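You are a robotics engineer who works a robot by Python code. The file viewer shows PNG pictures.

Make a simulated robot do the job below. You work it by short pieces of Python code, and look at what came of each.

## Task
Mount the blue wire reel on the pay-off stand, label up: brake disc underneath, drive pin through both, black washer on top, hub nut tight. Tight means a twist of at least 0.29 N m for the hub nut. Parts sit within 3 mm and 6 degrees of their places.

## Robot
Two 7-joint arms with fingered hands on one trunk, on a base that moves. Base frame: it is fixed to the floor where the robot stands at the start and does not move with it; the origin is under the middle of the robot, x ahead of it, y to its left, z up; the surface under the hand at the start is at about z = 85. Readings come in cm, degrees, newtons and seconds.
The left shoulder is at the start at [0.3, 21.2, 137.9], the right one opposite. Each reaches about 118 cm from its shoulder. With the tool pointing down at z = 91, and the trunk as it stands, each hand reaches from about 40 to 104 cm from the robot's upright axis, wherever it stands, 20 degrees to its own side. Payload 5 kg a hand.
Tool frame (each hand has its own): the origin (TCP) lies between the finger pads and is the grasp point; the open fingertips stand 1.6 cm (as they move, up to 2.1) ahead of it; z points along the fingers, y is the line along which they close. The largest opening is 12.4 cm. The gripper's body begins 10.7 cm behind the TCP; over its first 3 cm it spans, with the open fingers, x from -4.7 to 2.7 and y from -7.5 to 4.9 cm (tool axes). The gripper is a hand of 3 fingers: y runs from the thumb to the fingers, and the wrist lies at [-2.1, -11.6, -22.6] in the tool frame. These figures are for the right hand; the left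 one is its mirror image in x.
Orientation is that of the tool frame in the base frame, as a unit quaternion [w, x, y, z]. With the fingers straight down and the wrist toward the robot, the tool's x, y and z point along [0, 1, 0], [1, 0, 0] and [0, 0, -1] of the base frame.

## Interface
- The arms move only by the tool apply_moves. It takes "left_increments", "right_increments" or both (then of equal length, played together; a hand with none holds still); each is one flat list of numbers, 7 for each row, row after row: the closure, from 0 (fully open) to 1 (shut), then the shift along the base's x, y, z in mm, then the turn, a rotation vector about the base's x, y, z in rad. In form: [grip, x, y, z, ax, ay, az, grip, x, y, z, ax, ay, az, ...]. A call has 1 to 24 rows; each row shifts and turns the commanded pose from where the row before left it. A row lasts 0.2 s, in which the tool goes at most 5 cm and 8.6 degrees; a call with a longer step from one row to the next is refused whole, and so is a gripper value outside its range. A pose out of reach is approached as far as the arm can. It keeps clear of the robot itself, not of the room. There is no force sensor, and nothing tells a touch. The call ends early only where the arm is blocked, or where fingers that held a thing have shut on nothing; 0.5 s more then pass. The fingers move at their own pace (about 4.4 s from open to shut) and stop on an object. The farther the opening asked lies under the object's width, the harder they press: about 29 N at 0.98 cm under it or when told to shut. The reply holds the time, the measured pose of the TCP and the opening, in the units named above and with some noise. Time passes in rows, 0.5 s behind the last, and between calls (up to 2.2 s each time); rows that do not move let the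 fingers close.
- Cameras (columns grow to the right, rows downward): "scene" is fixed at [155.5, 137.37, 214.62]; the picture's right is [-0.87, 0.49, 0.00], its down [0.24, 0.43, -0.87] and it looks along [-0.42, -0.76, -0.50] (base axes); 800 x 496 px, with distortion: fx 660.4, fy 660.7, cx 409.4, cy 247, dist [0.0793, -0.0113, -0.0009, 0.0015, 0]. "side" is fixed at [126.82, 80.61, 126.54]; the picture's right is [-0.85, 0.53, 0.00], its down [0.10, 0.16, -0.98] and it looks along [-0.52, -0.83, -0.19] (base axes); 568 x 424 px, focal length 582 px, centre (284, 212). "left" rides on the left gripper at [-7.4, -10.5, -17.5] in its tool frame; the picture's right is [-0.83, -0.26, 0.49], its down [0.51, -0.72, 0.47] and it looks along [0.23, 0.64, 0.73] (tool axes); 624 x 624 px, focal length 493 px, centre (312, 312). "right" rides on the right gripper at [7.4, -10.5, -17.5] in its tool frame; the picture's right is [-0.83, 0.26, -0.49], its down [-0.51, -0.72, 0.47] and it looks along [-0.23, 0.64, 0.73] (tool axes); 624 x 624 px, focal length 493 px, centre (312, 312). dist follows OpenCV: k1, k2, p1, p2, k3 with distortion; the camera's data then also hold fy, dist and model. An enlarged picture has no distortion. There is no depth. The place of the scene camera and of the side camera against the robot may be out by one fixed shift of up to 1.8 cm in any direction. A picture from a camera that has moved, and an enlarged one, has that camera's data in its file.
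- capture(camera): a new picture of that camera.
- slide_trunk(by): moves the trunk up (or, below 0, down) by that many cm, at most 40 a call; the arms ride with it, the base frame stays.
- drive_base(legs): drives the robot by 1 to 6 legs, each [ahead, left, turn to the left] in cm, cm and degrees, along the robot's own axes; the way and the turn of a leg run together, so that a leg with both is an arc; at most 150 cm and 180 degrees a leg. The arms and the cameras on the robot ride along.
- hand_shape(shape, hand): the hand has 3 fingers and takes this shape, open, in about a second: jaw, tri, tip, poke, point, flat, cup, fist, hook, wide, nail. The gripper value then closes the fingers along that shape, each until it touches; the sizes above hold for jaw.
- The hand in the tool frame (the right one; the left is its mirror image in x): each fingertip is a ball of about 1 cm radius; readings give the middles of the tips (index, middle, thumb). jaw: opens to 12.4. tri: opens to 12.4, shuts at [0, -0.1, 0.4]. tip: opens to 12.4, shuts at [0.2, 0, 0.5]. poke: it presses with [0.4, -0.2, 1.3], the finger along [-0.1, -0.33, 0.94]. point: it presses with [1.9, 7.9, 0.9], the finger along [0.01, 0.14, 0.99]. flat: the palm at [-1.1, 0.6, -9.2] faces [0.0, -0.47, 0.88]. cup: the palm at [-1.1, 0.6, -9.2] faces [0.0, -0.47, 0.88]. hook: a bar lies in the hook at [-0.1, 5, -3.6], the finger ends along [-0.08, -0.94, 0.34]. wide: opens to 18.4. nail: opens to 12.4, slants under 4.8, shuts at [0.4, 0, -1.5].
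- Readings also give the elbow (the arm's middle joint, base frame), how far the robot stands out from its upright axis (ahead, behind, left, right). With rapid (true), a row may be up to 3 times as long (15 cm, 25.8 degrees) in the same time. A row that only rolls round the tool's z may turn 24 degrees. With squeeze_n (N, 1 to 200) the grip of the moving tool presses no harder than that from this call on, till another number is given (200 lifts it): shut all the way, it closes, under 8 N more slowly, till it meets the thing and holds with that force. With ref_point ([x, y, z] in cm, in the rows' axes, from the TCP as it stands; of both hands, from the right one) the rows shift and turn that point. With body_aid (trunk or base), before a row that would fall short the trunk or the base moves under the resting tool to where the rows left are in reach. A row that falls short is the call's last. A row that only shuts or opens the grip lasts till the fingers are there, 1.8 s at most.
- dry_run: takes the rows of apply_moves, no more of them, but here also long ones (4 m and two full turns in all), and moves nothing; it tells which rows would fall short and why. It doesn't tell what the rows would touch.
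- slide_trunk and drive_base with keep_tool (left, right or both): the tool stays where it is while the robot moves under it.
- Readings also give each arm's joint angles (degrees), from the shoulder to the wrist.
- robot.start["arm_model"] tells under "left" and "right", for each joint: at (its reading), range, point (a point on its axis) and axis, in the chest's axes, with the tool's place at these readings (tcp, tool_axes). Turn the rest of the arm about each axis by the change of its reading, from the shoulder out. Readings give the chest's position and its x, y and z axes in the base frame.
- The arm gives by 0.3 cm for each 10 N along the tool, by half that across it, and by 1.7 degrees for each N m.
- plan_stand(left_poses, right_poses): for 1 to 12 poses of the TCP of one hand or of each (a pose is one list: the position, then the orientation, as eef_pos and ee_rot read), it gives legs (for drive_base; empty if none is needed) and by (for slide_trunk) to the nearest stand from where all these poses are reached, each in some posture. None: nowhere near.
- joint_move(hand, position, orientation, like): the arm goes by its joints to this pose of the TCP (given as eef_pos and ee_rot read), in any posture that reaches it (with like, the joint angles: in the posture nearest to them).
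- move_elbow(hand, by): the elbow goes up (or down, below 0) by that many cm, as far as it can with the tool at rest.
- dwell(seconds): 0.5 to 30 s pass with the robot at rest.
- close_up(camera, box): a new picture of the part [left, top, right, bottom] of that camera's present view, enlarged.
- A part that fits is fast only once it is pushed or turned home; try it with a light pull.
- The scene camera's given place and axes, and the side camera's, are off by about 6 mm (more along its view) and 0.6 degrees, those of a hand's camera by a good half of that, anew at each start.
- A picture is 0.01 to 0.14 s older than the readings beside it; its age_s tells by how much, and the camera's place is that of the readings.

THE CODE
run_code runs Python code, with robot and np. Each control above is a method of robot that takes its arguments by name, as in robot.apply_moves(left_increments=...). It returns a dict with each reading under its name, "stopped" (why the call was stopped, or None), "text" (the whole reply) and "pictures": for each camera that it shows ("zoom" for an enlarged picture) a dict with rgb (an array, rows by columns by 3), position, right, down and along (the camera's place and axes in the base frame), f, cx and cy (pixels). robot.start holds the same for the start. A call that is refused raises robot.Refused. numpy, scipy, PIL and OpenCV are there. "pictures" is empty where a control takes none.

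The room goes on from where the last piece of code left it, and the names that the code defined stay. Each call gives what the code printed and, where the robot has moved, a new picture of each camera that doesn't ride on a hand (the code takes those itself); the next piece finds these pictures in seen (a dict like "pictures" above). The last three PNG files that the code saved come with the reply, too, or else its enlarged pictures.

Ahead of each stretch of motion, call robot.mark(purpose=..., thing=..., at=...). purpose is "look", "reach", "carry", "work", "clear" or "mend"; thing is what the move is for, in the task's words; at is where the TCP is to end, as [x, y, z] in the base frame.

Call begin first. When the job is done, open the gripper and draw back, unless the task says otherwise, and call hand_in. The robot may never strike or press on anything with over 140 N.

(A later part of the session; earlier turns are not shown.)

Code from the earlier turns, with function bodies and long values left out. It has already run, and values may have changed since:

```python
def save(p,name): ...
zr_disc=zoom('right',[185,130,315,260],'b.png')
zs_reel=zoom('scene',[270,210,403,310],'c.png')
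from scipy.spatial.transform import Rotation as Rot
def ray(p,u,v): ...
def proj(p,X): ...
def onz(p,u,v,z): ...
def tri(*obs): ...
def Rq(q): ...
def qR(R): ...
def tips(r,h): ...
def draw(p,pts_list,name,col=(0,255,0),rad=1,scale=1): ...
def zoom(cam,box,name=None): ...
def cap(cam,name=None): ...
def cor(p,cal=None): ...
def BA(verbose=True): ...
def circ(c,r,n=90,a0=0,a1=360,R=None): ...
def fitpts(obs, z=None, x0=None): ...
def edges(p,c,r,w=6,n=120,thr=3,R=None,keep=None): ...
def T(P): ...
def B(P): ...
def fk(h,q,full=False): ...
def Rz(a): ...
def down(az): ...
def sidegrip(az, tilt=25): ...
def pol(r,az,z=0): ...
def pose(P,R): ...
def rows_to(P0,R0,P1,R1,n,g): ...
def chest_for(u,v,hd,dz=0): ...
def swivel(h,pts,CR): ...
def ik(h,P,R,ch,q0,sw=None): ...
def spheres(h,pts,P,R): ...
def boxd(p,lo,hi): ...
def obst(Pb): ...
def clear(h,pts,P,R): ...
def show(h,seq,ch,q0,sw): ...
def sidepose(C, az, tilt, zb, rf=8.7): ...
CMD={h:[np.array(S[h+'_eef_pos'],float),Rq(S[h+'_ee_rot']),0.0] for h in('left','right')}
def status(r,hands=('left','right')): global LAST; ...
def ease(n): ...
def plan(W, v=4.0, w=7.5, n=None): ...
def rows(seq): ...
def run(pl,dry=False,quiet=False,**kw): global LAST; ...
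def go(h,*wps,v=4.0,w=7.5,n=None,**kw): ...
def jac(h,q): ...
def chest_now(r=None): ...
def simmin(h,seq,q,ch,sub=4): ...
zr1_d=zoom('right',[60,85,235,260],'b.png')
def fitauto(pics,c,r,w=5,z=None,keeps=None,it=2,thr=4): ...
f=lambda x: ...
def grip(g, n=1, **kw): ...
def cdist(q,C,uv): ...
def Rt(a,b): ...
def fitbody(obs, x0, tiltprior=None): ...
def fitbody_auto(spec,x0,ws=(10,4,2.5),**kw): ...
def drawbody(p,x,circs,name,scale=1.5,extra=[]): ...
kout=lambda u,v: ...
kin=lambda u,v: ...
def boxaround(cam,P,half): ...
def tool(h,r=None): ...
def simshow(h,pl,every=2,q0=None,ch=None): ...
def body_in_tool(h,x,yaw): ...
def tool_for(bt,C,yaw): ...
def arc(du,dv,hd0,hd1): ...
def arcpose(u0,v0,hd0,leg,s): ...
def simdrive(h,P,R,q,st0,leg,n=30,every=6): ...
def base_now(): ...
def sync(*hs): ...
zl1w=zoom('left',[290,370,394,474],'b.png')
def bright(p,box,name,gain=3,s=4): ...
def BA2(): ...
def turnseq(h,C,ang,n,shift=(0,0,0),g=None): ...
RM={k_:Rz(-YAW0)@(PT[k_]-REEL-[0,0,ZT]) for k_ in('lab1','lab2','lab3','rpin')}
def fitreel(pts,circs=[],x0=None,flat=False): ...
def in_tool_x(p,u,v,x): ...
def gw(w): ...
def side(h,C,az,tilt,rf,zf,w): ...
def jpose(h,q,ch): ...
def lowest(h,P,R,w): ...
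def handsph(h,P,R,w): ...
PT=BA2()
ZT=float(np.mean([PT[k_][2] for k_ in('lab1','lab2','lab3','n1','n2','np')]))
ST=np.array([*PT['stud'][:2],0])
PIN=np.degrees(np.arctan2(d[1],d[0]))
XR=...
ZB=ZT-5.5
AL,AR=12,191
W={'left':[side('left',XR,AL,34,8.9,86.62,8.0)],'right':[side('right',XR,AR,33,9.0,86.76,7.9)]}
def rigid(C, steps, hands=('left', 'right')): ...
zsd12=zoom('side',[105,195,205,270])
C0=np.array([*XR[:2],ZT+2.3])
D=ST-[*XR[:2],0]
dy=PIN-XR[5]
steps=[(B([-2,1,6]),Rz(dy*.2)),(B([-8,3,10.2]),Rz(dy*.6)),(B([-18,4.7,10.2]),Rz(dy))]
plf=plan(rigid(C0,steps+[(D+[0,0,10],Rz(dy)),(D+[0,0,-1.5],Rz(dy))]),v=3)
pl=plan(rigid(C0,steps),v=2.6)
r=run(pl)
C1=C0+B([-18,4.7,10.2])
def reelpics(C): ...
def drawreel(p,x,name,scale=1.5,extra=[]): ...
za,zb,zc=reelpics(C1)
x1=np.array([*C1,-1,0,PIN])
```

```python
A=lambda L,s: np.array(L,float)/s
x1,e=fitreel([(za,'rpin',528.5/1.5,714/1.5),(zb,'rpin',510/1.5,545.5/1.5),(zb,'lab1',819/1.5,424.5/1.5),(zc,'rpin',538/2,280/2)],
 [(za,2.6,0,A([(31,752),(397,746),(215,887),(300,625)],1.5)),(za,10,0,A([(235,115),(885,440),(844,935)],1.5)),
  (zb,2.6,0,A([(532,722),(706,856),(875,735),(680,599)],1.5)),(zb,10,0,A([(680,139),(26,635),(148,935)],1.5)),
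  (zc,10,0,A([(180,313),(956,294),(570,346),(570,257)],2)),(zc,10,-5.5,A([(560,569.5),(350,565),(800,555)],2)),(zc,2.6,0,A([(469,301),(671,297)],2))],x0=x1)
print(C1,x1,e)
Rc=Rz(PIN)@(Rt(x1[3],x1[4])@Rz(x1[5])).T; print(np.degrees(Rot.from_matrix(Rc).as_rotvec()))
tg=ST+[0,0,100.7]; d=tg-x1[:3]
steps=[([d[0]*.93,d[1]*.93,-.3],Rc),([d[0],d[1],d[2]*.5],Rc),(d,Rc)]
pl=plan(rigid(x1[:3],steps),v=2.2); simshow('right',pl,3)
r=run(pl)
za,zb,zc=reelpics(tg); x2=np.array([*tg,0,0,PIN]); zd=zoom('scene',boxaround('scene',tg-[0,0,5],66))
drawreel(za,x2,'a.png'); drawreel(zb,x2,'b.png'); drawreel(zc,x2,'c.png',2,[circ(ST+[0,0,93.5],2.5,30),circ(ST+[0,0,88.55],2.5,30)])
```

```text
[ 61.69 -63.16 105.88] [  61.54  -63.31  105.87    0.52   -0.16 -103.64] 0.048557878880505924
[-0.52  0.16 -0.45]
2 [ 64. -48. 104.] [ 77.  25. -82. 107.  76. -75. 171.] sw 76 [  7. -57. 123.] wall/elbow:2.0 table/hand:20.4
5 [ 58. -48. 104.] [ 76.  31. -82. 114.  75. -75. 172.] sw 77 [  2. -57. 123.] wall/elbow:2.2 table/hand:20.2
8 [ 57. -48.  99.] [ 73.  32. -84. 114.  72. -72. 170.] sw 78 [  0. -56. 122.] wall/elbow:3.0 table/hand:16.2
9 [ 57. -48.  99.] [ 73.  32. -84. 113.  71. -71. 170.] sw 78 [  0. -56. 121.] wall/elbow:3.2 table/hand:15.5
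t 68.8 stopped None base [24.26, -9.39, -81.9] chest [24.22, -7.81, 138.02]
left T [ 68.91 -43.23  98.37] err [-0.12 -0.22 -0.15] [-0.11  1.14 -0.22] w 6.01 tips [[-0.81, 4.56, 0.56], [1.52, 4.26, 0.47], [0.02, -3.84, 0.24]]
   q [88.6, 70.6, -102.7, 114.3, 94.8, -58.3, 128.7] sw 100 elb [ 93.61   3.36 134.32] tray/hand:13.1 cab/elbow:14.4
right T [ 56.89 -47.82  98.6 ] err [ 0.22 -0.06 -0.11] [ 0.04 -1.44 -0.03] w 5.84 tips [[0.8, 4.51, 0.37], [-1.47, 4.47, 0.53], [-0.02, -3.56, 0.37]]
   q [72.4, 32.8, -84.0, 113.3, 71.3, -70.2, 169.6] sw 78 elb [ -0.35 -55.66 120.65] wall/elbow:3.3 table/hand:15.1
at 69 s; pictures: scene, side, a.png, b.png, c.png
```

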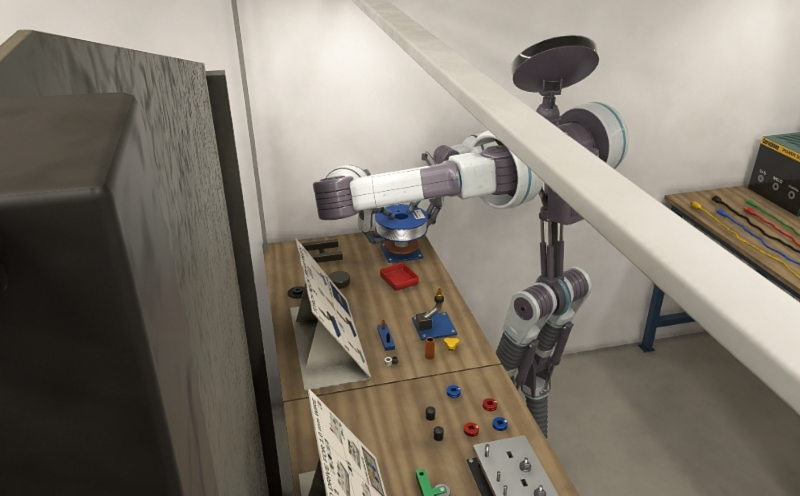

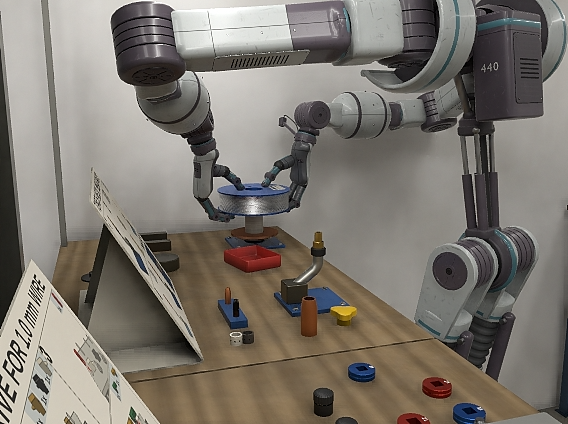

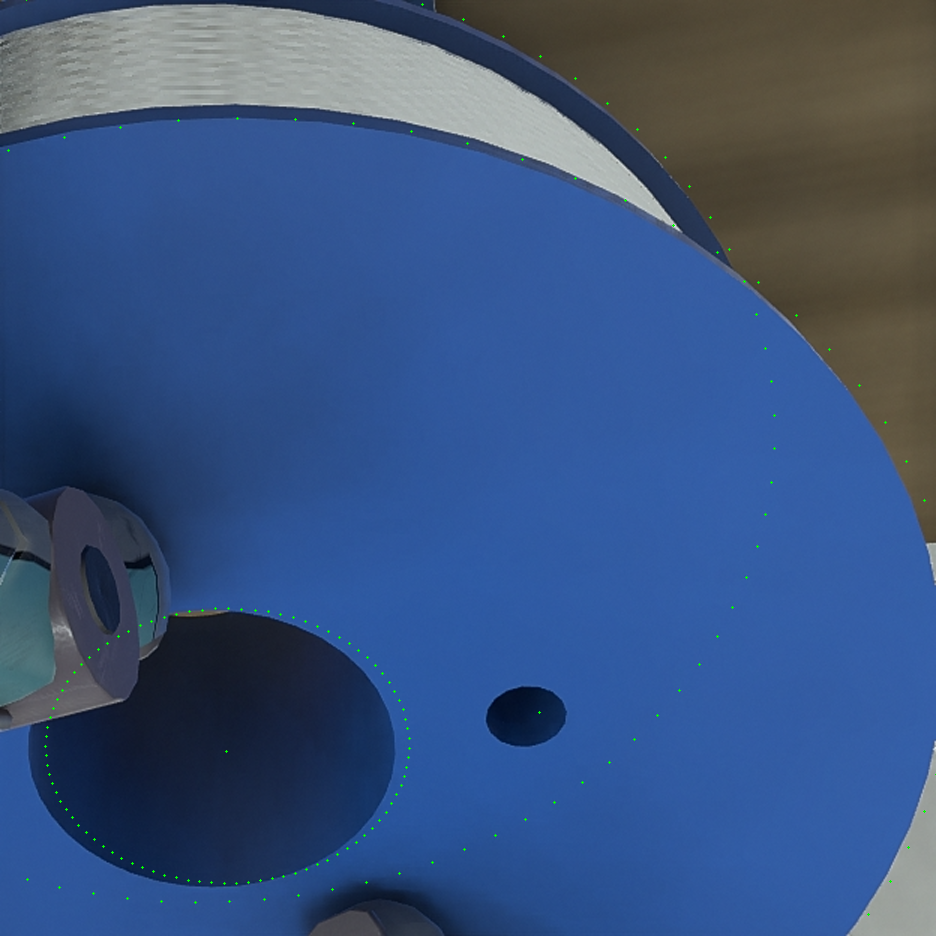

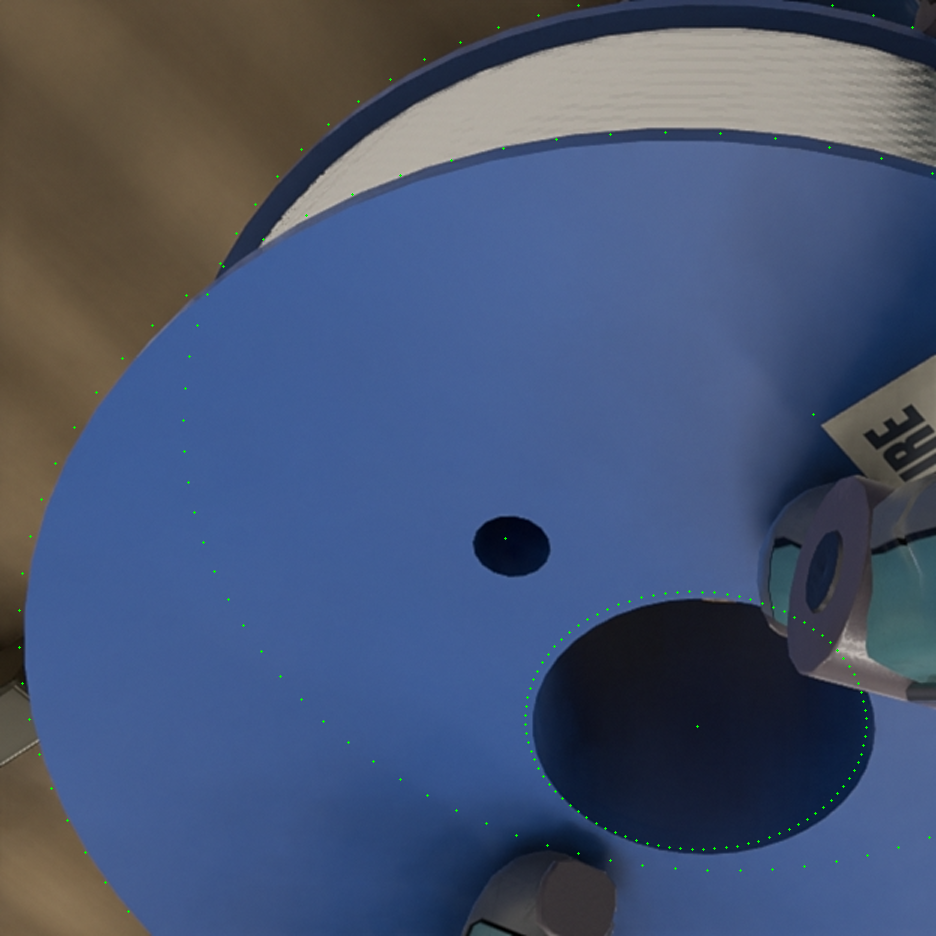

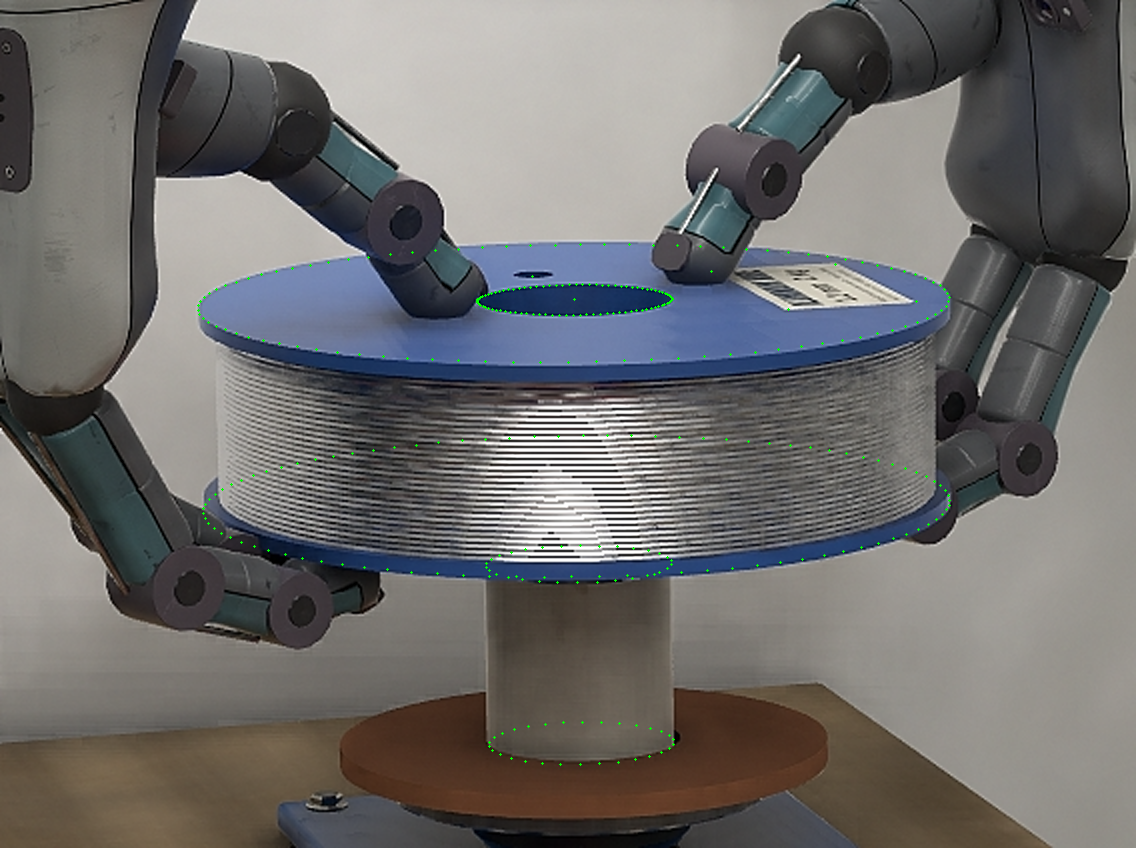

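```python
x2,e=fitreel([(za,'rpin',526/1.5,716.5/1.5),(zb,'rpin',511.5/1.5,546.5/1.5),(zb,'lab1',821/1.5,425/1.5),(zc,'rpin',533/2,274.5/2)],
 [(za,2.6,0,A([(29,752),(394.5,748),(213,887),(300,627)],1.5)),(za,10,0,A([(235,118),(885,446),(847,935)],1.5)),
  (zb,2.6,0,A([(533,722),(706,854.5),(875,733),(680,598.5)],1.5)),(zb,10,0,A([(680,140.5),(24.5,638),(152,935)],1.5)),
  (zc,10,0,A([(198,311),(950,298),(570,363),(570,241.5)],2)),(zc,10,-5.5,A([(560,580),(350,568),(800,561)],2)),(zc,2.6,0,A([(672,298.5)],2))],x0=x2)
print(tg,x2,e)
Rc=Rz(PIN)@(Rt(x2[3],x2[4])@Rz(x2[5])).T; print(np.degrees(Rot.from_matrix(Rc).as_rotvec()))
tg=ST+[0,0,96.2]; d=tg-x2[:3]
pl=plan(rigid(x2[:3],[([d[0],d[1],-.6],Rc),(d,Rc)]),v=0.8)
r=run(pl)
za,zb,zc=reelpics(tg); x3=np.array([*tg,0,0,PIN]); zd=zoom('scene',boxaround('scene',tg-[0,0,5],66))
drawreel(za,x3,'a.png'); drawreel(zb,x3,'b.png'); drawreel(zd,x3,'c.png',1.5,[PT['b1'],PT['b2']])
```

```text
[ 49.59 -59.43 100.7 ] [  49.64  -59.27  100.72   -0.24    0.23 -104.21] 0.029565670899923402
[ 0.24 -0.23  0.11]
t 70.6 stopped None base [24.26, -9.4, -81.9] chest [24.24, -7.81, 138.03]
left T [ 69.1  -43.22  93.75] err [ 0.1  -0.12 -0.28] [-0.26  1.31  0.01] w 6.01 tips [[-0.77, 4.49, 0.49], [1.52, 4.26, 0.47], [-0.03, -3.84, 0.29]]
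   q [84.8, 68.8, -103.7, 111.7, 92.7, -54.6, 127.9] sw 102 elb [ 93.11   2.45 132.7 ] tray/hand:9.1 table/hand:10.2
right T [ 56.8  -48.01  93.95] err [ 0.12 -0.05 -0.21] [ 0.07 -1.44 -0.1 ] w 5.82 tips [[0.8, 4.51, 0.37], [-1.47, 4.47, 0.53], [-0.02, -3.56, 0.37]]
   q [69.6, 32.4, -85.9, 110.5, 68.9, -66.9, 167.7] sw 78 elb [ -0.45 -54.81 118.76] wall/elbow:4.2 table/hand:10.5
at 71 s; pictures: scene, side, a.png, b.png, c.png
```

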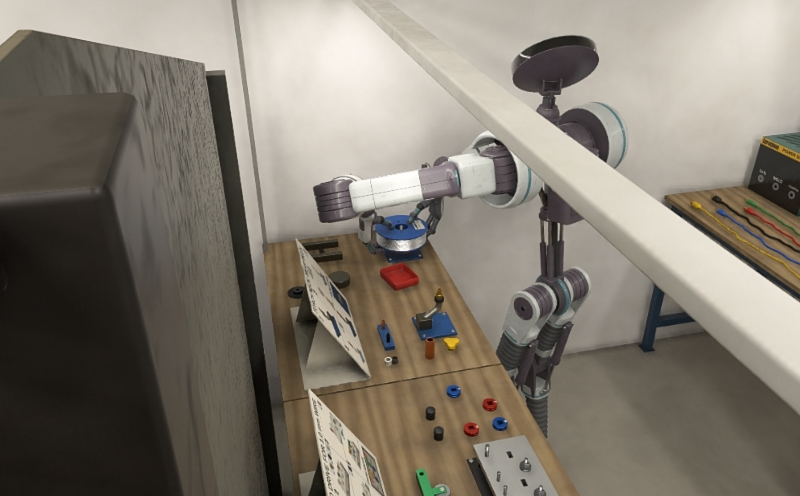

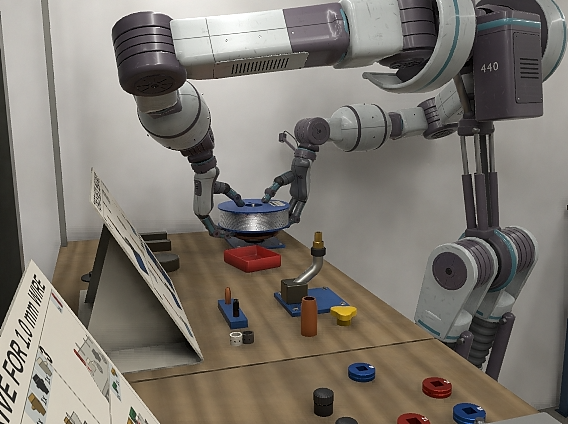

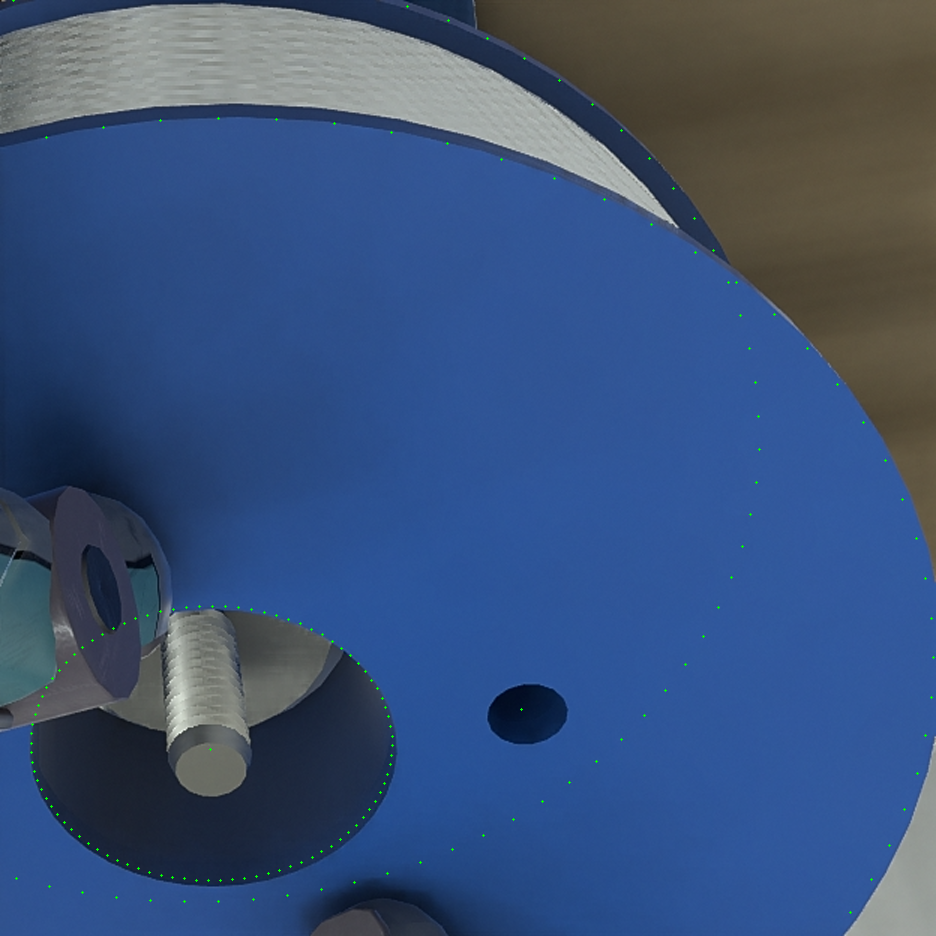

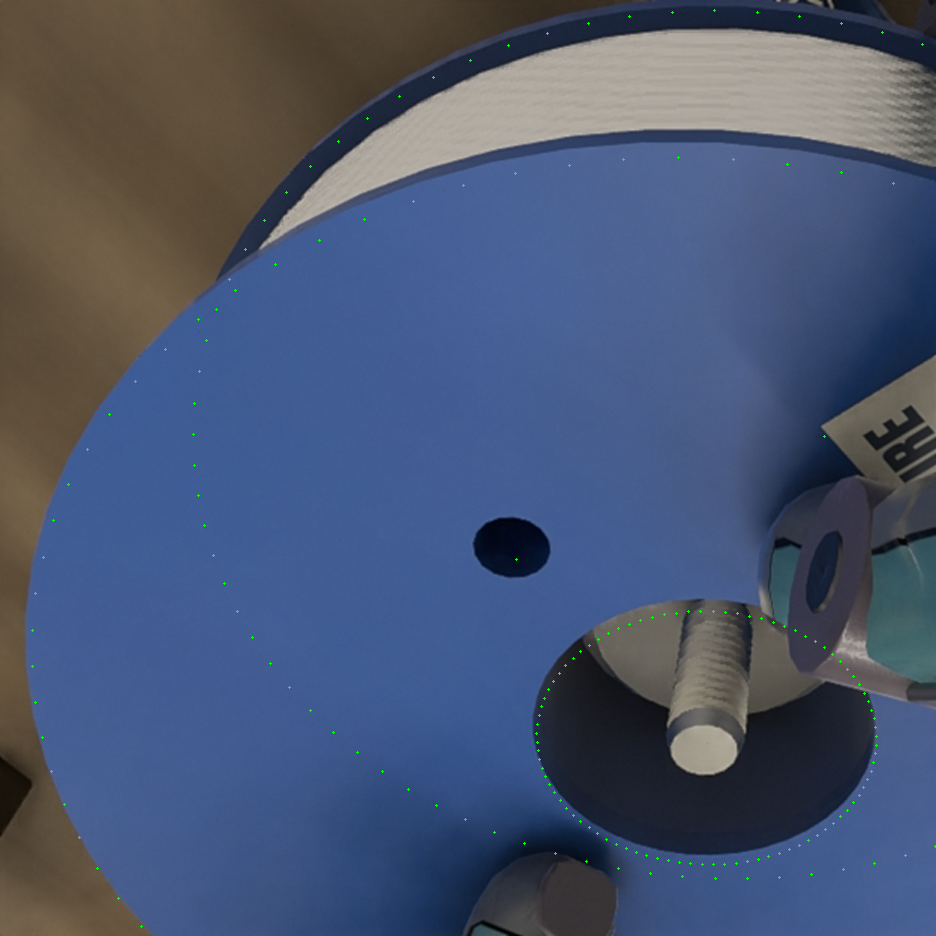

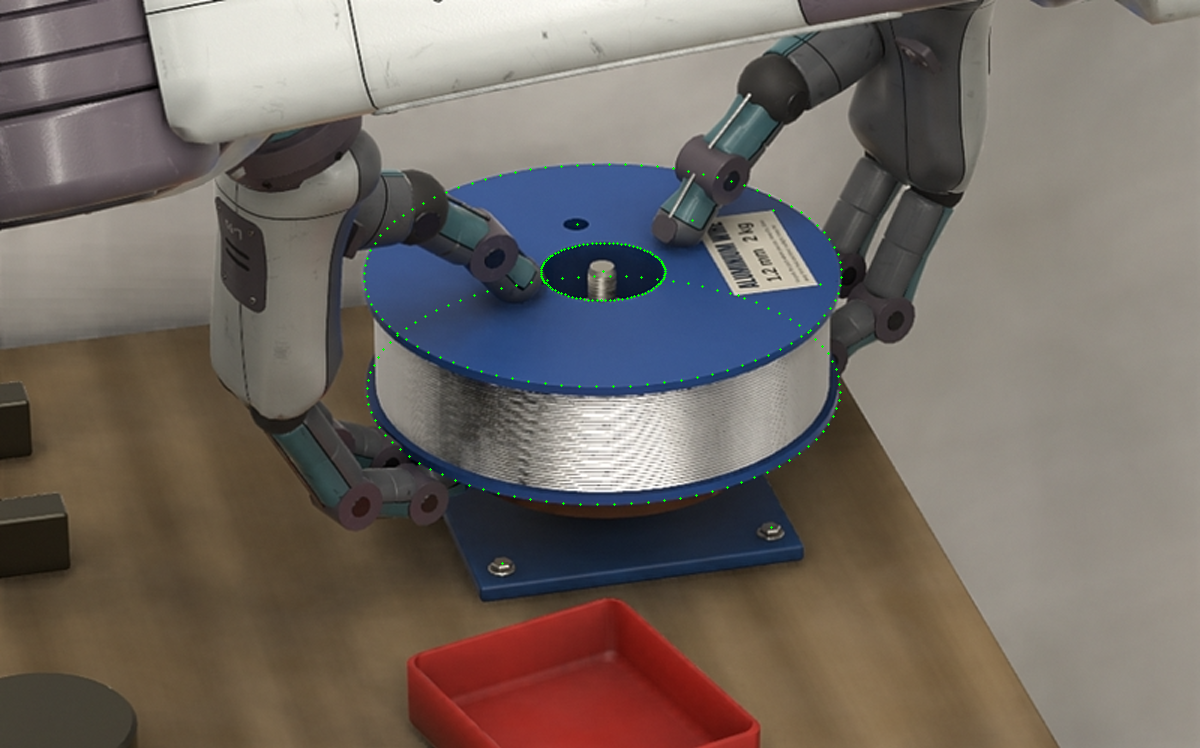

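```python
r=run(plan(rigid(tg,[([0,0,-2.25],np.eye(3))]),v=0.5))
tg=ST+[0,0,94.05]; x3=np.array([*tg,0,0,PIN])
za,zb,zc=reelpics(tg)
drawreel(za,x3,'a.png'); drawreel(zc,x3,'c.png',2,[tips(r,'left'),tips(r,'right')])
for h in W: print(h,T(tips(r,h)-ST))
```

```text
t 72.1 stopped None base [24.26, -9.4, -81.9] chest [24.14, -7.84, 138.17]
left T [ 69.05 -43.38  91.92] err [ 0.02 -0.26  0.14] [-0.3   1.27 -0.07] w 5.96 tips [[-0.81, 4.55, 0.48], [1.53, 4.32, 0.47], [-0.01, -3.84, 0.33]]
   q [82.9, 67.9, -104.0, 110.3, 91.8, -53.0, 127.4] sw 103 elb [ 93.53   1.89 131.95] tray/hand:7.7 table/hand:8.4
right T [ 56.87 -48.02  91.88] err [ 0.19 -0.08 -0.03] [ 0.04 -1.55  0.15] w 5.82 tips [[0.8, 4.51, 0.37], [-1.47, 4.47, 0.53], [0.1, -3.65, 0.37]]
   q [68.0, 32.1, -86.4, 109.1, 67.6, -65.6, 166.8] sw 78 elb [ -0.3  -54.31 117.63] wall/elbow:4.6 table/hand:8.4
left [[ 8.54  1.96 87.84]
 [ 7.55  4.08 88.02]
 [ 4.13  1.09 94.97]]
right [[-7.46 -4.19 87.84]
 [-8.14 -2.02 87.78]
 [-3.77 -1.95 94.8 ]]
at 72 s; pictures: scene, side, a.png, c.png
```

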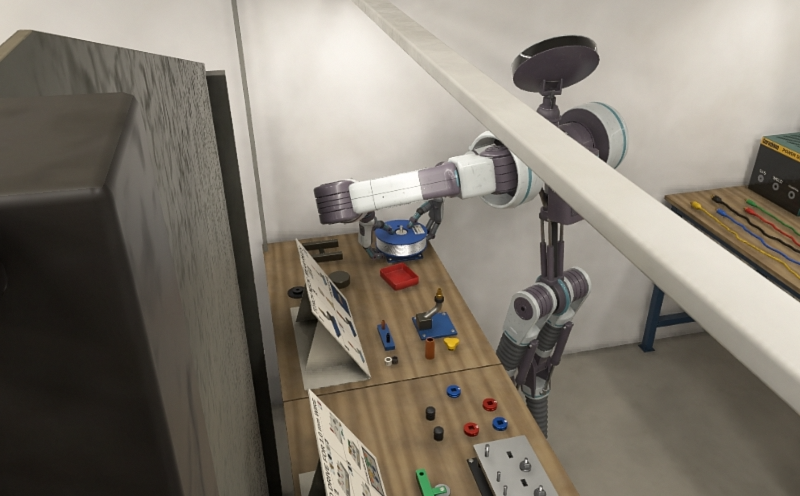

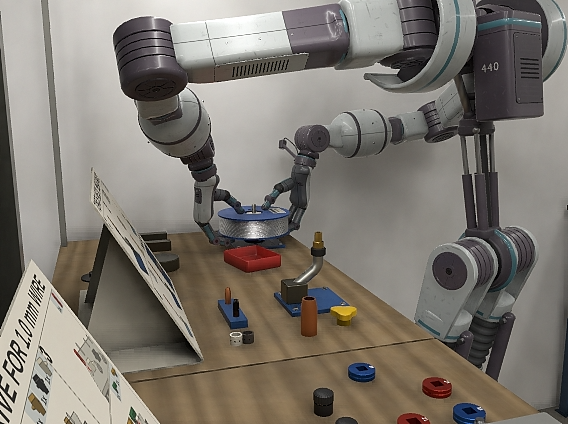

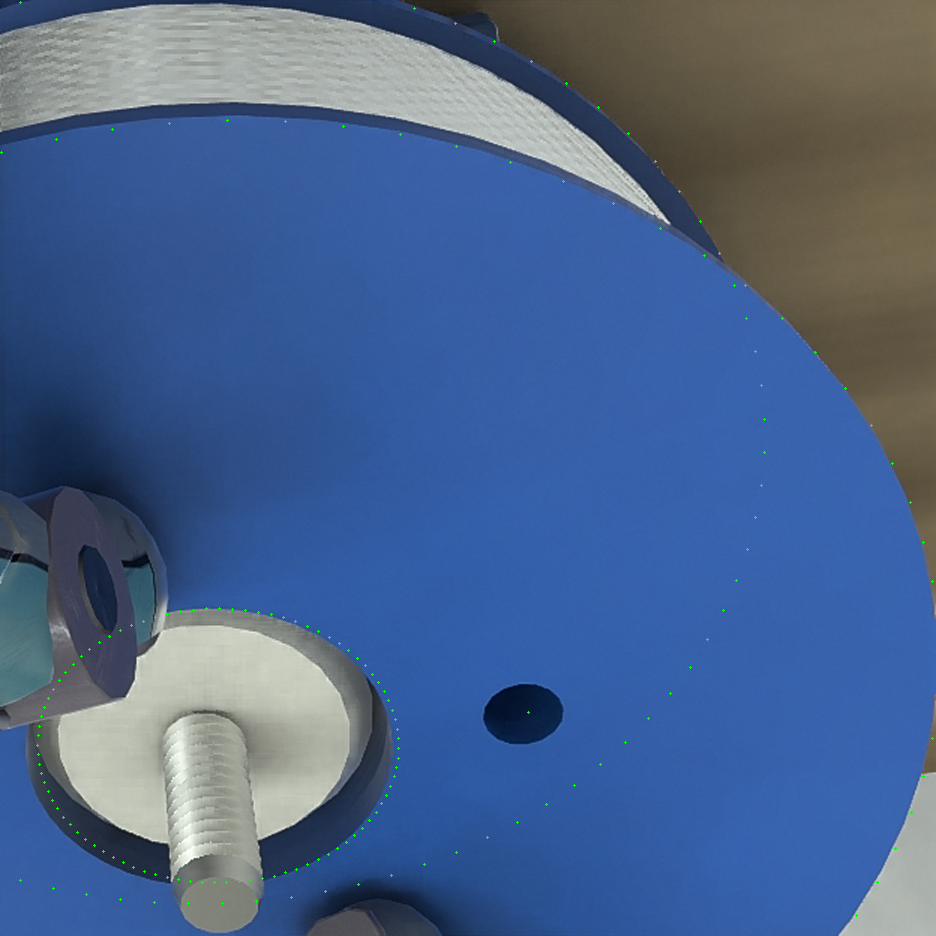

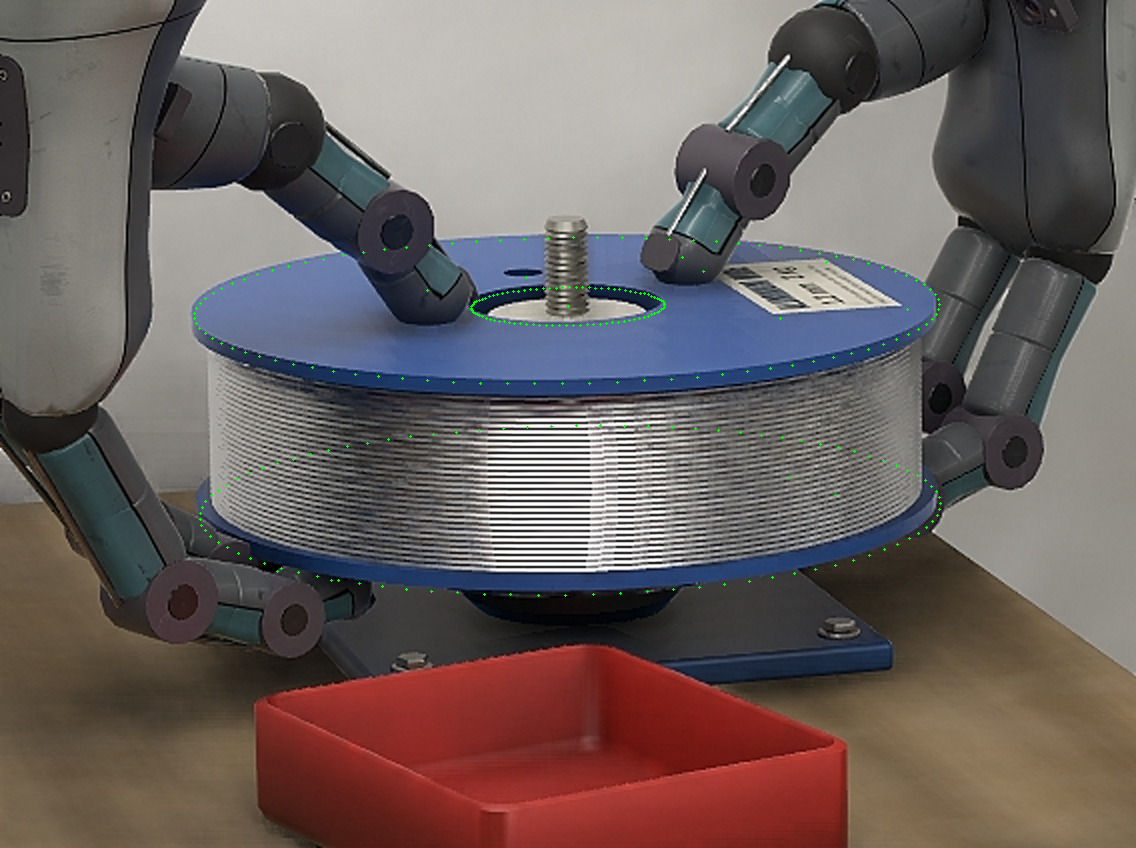

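```python
WASH=np.array([*PT['whole'][:2],0])
print('washer flange',fitpts([(zl1w,[(138,330),(315,141),(446,280),(260,478)]),(zr1_d,[(150,75),(220,23),(369,125),(300,185)]),(zr_disc,[(360,120),(415,80),(553,205),(500,248)])],x0=[95,-51.8,3.6,85.5]))
print('boss',fitpts([(zl1w,[(191,310),(345,275),(255,375)]),(zr1_d,[(213,65),(285,122),(325,98)]),(zr_disc,[(423,122),(490,184),(450,99),(518,165)])],x0=[95,-51.8,1.7,86.5]))
print('hole',fitpts([(zl1w,[(238,292),(295,286),(270,258.5),(263,320)])],z=86.47,x0=[95,-51.8,.6]))
aL,aR=AL+dy,AR+dy
AZW=25
W={'left':[side('left',ST,aL,36,12.0,87.4,8.2),side('left',ST,aL,42,14.5,93,8.2),(B([92,-33,97]),sidegrip(24,72),gw(5.4)),(WASH+[0,0,91.5],down(AZW),gw(5.4))],
   'right':[side('right',ST,aR,35,12.0,87.5,8.2),side('right',ST,aR,35,15,89.5,8.2),side('right',ST,aR-4,35,20,91.5,8.2),side('right',ST,aR-5,35,22,92,8.2)]}
pl=plan(W,v=3,w=6.5)
for h in pl: simshow(h,pl,3)
run(pl,dry=True)
```

```text
washer flange (array([ 94.76, -51.77,   3.58,  85.71]), np.float64(0.07686440219705652))
boss (array([ 94.75, -51.76,   1.79,  86.7 ]), np.float64(0.06831306892074443))
hole (array([ 94.93, -51.78,   0.66]), np.float64(0.004155370893510858))
2 [ 73. -42.  95.] [  87.   71. -104.  113.   89.  -61.  130.] sw 102 [ 93.   4. 134.] tray/hand:11.7 table/hand:12.6
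5 [ 78. -39.  97.] [  92.   73. -105.  114.   82.  -72.  134.] sw 100 [ 94.   5. 135.] cab/elbow:14.4 poster/fore:15.8
8 [ 87. -35.  97.] [  94.   76. -106.  112.   73.  -80.  132.] sw 101 [ 94.   8. 136.] poster/hand:13.8 cab/elbow:14.5
11 [ 95. -32.  97.] [  94.   78. -108.  110.   64.  -85.  129.] sw 103 [ 93.   9. 136.] poster/hand:9.0 cab/elbow:14.6
14 [102. -28.  93.] [  92.   78. -112.  105.   54.  -85.  129.] sw 107 [ 93.  10. 135.] poster/hand:6.5 cab/hand:10.4
16 [105. -27.  91.] [  91.   77. -113.  102.   50.  -84.  130.] sw 109 [ 93.   9. 135.] poster/hand:5.7 cab/hand:8.2
2 [ 52. -50.  93.] [ 70.  36. -87. 112.  70. -69. 165.] sw 80 [ -4. -55. 120.] wall/cam:4.3 table/hand:11.7
5 [ 49. -51.  95.] [ 71.  40. -86. 115.  71. -69. 166.] sw 81 [ -7. -54. 121.] wall/cam:3.7 table/hand:14.8
8 [ 47. -51.  96.] [ 71.  43. -85. 118.  71. -69. 167.] sw 82 [ -9. -54. 122.] wall/cam:3.6 table/hand:16.7
11 [ 46. -51.  96.] [ 71.  45. -85. 119.  71. -69. 168.] sw 82 [-10. -53. 122.] wall/cam:3.6 table/hand:18.1
14 [ 44. -51.  96.] [ 71.  47. -85. 120.  71. -69. 168.] sw 83 [-12. -53. 123.] wall/cam:3.5 table/hand:19.1
16 [ 44. -51.  96.] [ 71.  47. -85. 120.  71. -69. 168.] sw 83 [-12. -53. 123.] wall/cam:3.5 table/hand:19.4
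17 rows: every row is in reach
left fingertips at the last pose, as now bent (base frame): [[99.6, -51.8, 91.0], [98.9, -49.5, 91.0], [91.2, -52.6, 91.2]]
right fingertips at the last pose, as now bent (base frame): [[28.0, -61.3, 92.4], [28.0, -59.0, 92.5], [32.6, -60.4, 99.2]]
at 72 s; pictures: scene, side
```

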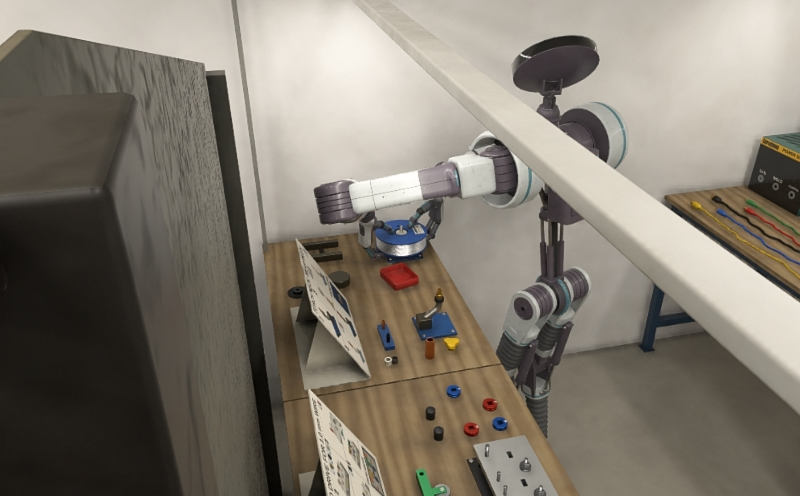

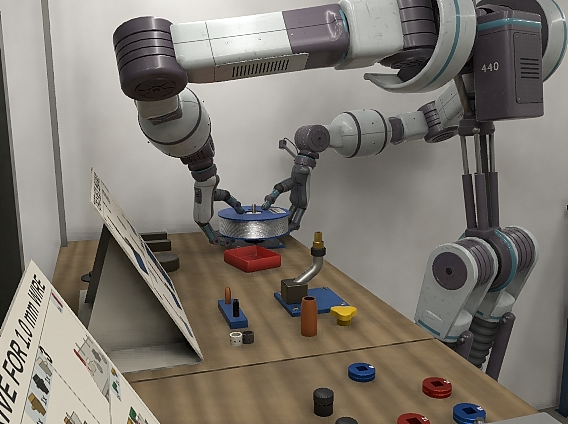

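```python
W['left'][0]=side('left',ST,aL,36,12.6,87.4,8.2); W['right'][0]=side('right',ST,aR,35,12.6,87.5,8.2)
pl=plan(W,v=3,w=6.5)
ok=True
for h in pl:
    for P,R,g in pl[h][:5]:
        t=lowest(h,P,R,8.2)[:2]-ST; rr=np.hypot(t[:,0],t[:,1]).min(); print(h,round(rr,2),t[:,2].max().round(2)); ok&=(rr>11.8 or t[:,2].max()<87.65)
if ok:
    robot.mark(purpose='clear',thing='blue wire reel',at=[float(x) for x in W['right'][-1][0]])
    grip({'left':gw(8.2),'right':gw(8.2)})
    robot.mark(purpose='reach',thing='black washer',at=[float(WASH[0]),float(WASH[1]),87.1])
    r=run(pl)
    pl8=cap('left','a.png'); zl8=zoom('left',boxaround('left',WASH+[0,0,86],90),'b.png')
    zc=zoom('side',[200,185,310,267]); drawreel(zc,np.array([*ST[:2],94.15,0,0,PIN]),'c.png',2)
```

```text
left 9.12 87.28
left 10.42 87.3
left 12.52 87.36
left 13.62 90.1
left 14.61 92.98
right 9.05 87.37
right 10.3 87.39
right 12.48 87.46
right 14.02 88.33
right 15.08 89.49
t 74.7 stopped None base [24.26, -9.39, -81.9] chest [24.08, -7.68, 138.05]
left T [ 68.87 -43.19  91.85] err [-0.11 -0.03  0.07] [-0.06 -0.1   0.04] w 8.23 tips [[-0.85, 5.23, 0.49], [1.65, 5.2, 0.57], [0.06, -5.19, 0.26]]
   q [83.3, 67.5, -104.1, 110.8, 90.3, -54.1, 129.3] sw 103 elb [ 93.07   1.48 131.89] tray/hand:7.7 table/hand:8.6
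right T [ 56.75 -48.03  91.92] err [ 0.07 -0.06  0.01] [-0.15 -0.15 -0.18] w 8.34 tips [[0.76, 5.15, 0.45], [-1.59, 5.15, 0.54], [-0.05, -5.31, 0.26]]
   q [68.6, 31.6, -86.7, 108.9, 67.4, -67.1, 167.4] sw 78 elb [  0.04 -54.49 117.91] wall/elbow:4.5 table/hand:8.7
t 78.4 stopped None base [24.25, -9.39, -81.9] chest [24.06, -7.57, 138.28]
left T [104.91 -26.86  91.47] err [-0.03 -0.12 -0.03] [-0.09  0.07 -0.24] w 5.62 tips [[-0.87, 3.84, 0.46], [1.61, 3.71, 0.47], [-0.02, -4.0, 0.36]]
   q [91.3, 77.0, -113.8, 101.8, 50.6, -83.5, 129.5] sw 109 elb [ 93.37   9.04 134.93] poster/hand:5.8 cab/hand:8.3
right T [ 44.17 -51.13  96.36] err [ 0.02 -0.05 -0.07] [-0.15 -0.13  0.27] w 8.34 tips [[0.76, 5.15, 0.45], [-1.59, 5.15, 0.54], [-0.05, -5.31, 0.26]]
   q [69.9, 47.1, -84.3, 120.2, 71.2, -69.3, 167.2] sw 82 elb [-11.73 -52.89 122.67] wall/cam:3.5 table/hand:19.3
at 78 s; pictures: scene, side, a.png, b.png, c.png
```

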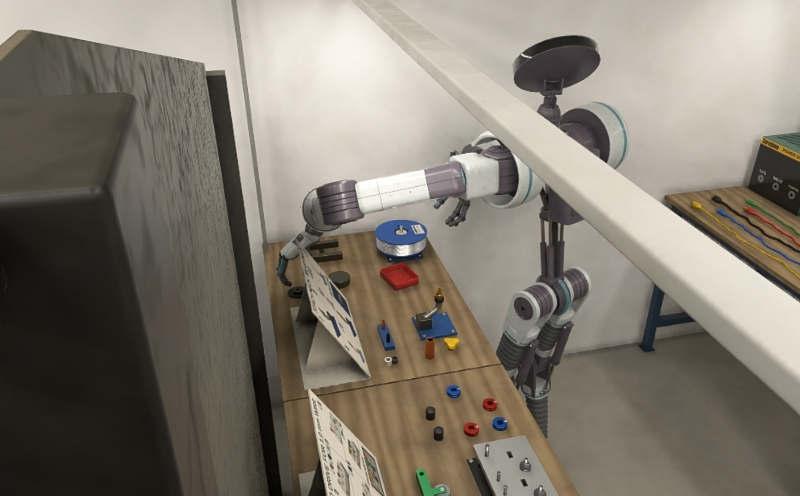

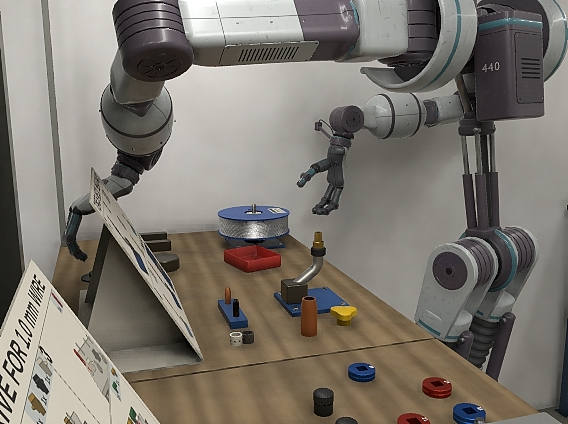

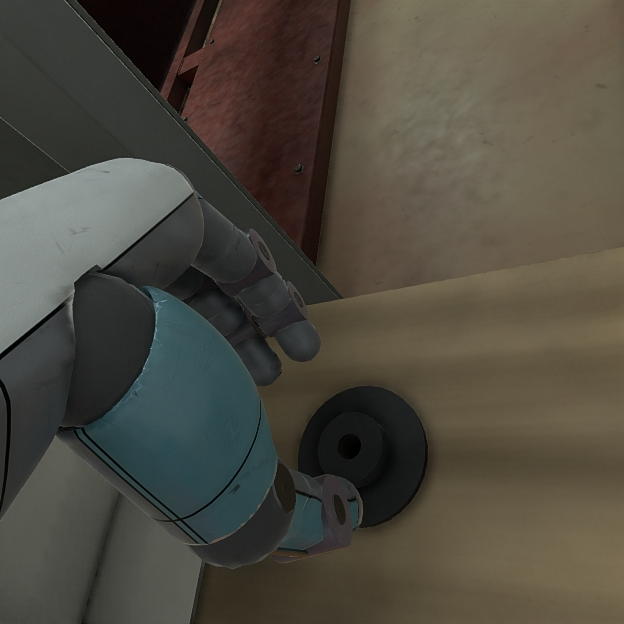

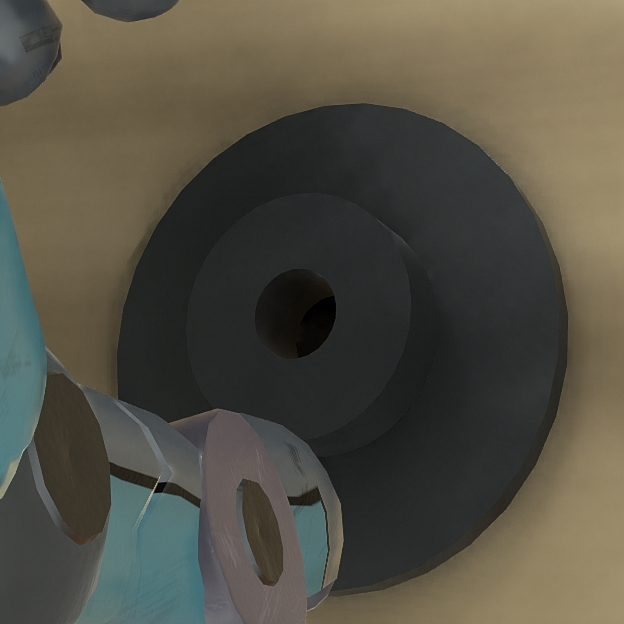

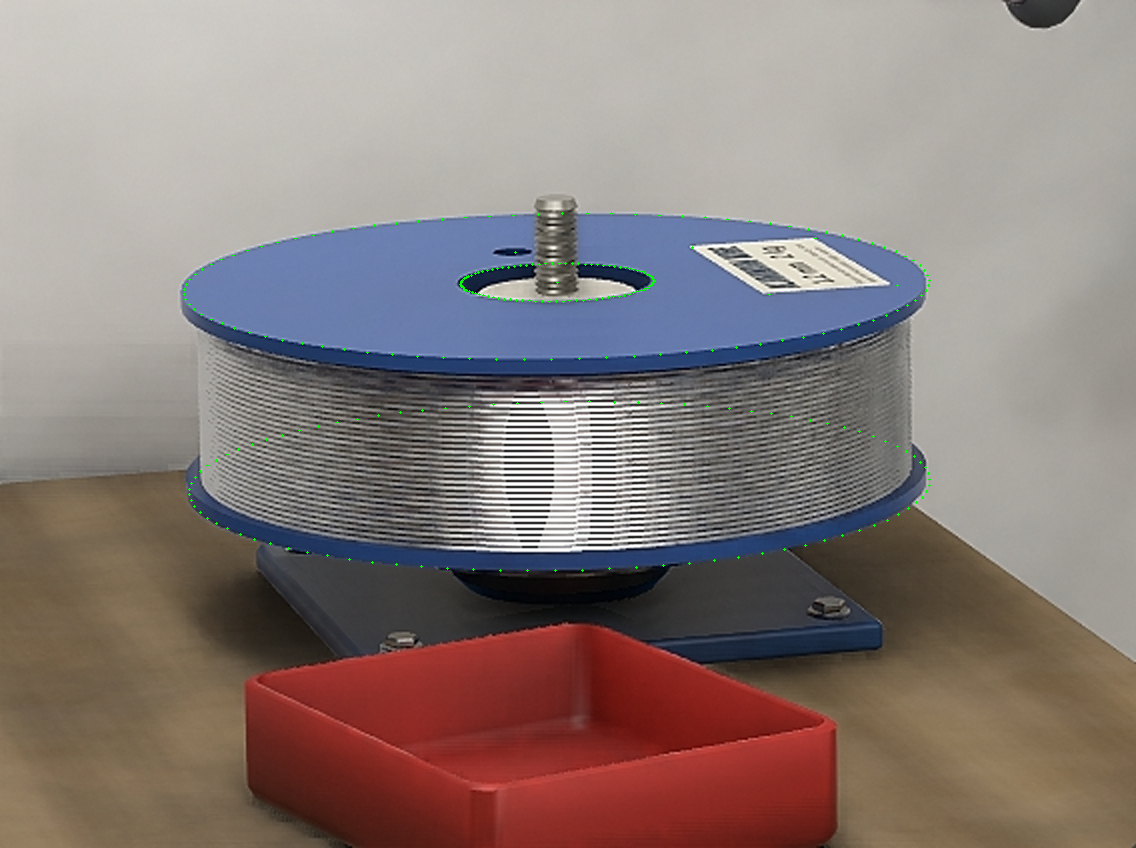

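```python
print(tri((cor(zl8),295.5,313.7),(cor(zl1w),266.5,289),(cor(zs_reel),205.5,396.5),(cor(zr1_d),269.5,80)))
wh=onz(cor(zl8),295.5,313.7,86.5); print(wh)
for z in (86.4,86.5,86.6): print('boss',z,fitpts([(zl8,[(187,325),(305,193),(410,300),(350,420)])],z=z,x0=[95,-51.8,1.7]))
for z in (85.4,85.5,85.6): print('flange',z,fitpts([(zl8,[(117,370),(360,103.5),(560,325),(345,588)])],z=z,x0=[95,-51.8,3.6]))
for z in (85.1,85.2): print('under',z,fitpts([(zl8,[(568,330),(345,595),(500,527)])],z=z,x0=[95,-51.8,3.6]))
print('hole',fitpts([(zl8,[(255,316),(336,310),(298,269),(293,358.5)])],z=86.5,x0=[95,-51.8,.6]))
```

```text
(array([ 94.98, -51.78,  86.5 ]), array([0.07, 0.07, 0.07, 0.12]))
[ 94.91 -51.76  86.5 ]
boss 86.4 (array([ 94.97, -51.71,   1.8 ]), np.float64(0.002194799690080455))
boss 86.5 (array([ 94.93, -51.76,   1.79]), np.float64(0.0021849781818618105))
boss 86.6 (array([ 94.89, -51.8 ,   1.78]), np.float64(0.002175156676001052))
flange 85.4 (array([ 94.98, -51.72,   3.61]), np.float64(0.010912384638476555))
flange 85.5 (array([ 94.94, -51.76,   3.59]), np.float64(0.010865621723119391))
flange 85.6 (array([ 94.9 , -51.8 ,   3.58]), np.float64(0.010818859236612464))
under 85.1 (array([ 94.6 , -51.98,   3.31]), np.float64(5.712428638969421e-10))
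under 85.2 (array([ 94.56, -52.02,   3.3 ]), np.float64(1.1311928099210095e-11))
hole (array([ 94.92, -51.75,   0.65]), np.float64(0.0008675746663454376))
at 78 s; pictures: none, as the robot has not moved
```

```python
WASH=np.array([94.93,-51.76,0]); R=down(AZW)
r=go('left',(WASH+[0,.08,87.08]-R@[.19,.1,0],R,gw(4.9)),v=1.6)
print(tips(r,'left')-WASH)
r=grip({'left':1.0},squeeze_n=10); print(tips(r,'left')-WASH)
zl9=zoom('left',[205,315,425,535]); xw=np.array([*WASH[:2],86.5,0,0]); WC=[(1.8,0),(.65,0),(3.6,-1.0)]
drawbody(zl9,xw,WC,'a.png')
```

```text
t 80.1 stopped None base [24.26, -9.39, -81.9] chest [24.07, -7.56, 138.28]
left T [104.67 -26.94  86.97] err [-0.1  -0.07 -0.11] [-0.07 -0.09 -0.24] w 5.09 tips [[-0.88, 3.51, 0.51], [1.53, 3.45, 0.44], [-0.05, -3.6, 0.31]]
   q [86.9, 74.4, -114.2, 98.8, 49.3, -80.0, 132.5] sw 112 elb [ 93.52   7.27 134.05] poster/fore:5.1 cab/hand:8.6
[[ 3.45 -0.43 86.47]
 [ 2.96  1.93 86.53]
 [-3.69 -0.9  86.66]]
t 81.9 stopped None base [24.26, -9.39, -81.9] chest [24.06, -7.56, 138.28]
left T [104.65 -26.95  86.99] err [-0.12 -0.07 -0.09] [-0.16 -0.02 -0.15] w 2.97 tips [[-0.96, 2.31, 0.32], [1.57, 2.24, 0.38], [0.06, -2.55, 0.27]]
   q [86.9, 74.4, -114.2, 98.9, 49.4, -79.9, 132.4] sw 112 elb [ 93.12   7.34 133.7 ] poster/fore:5.1 cab/hand:8.6
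[[ 2.27 -0.72 86.67]
 [ 1.73  1.75 86.6 ]
 [-2.7  -0.61 86.72]]
at 82 s; pictures: scene, side, a.png
```

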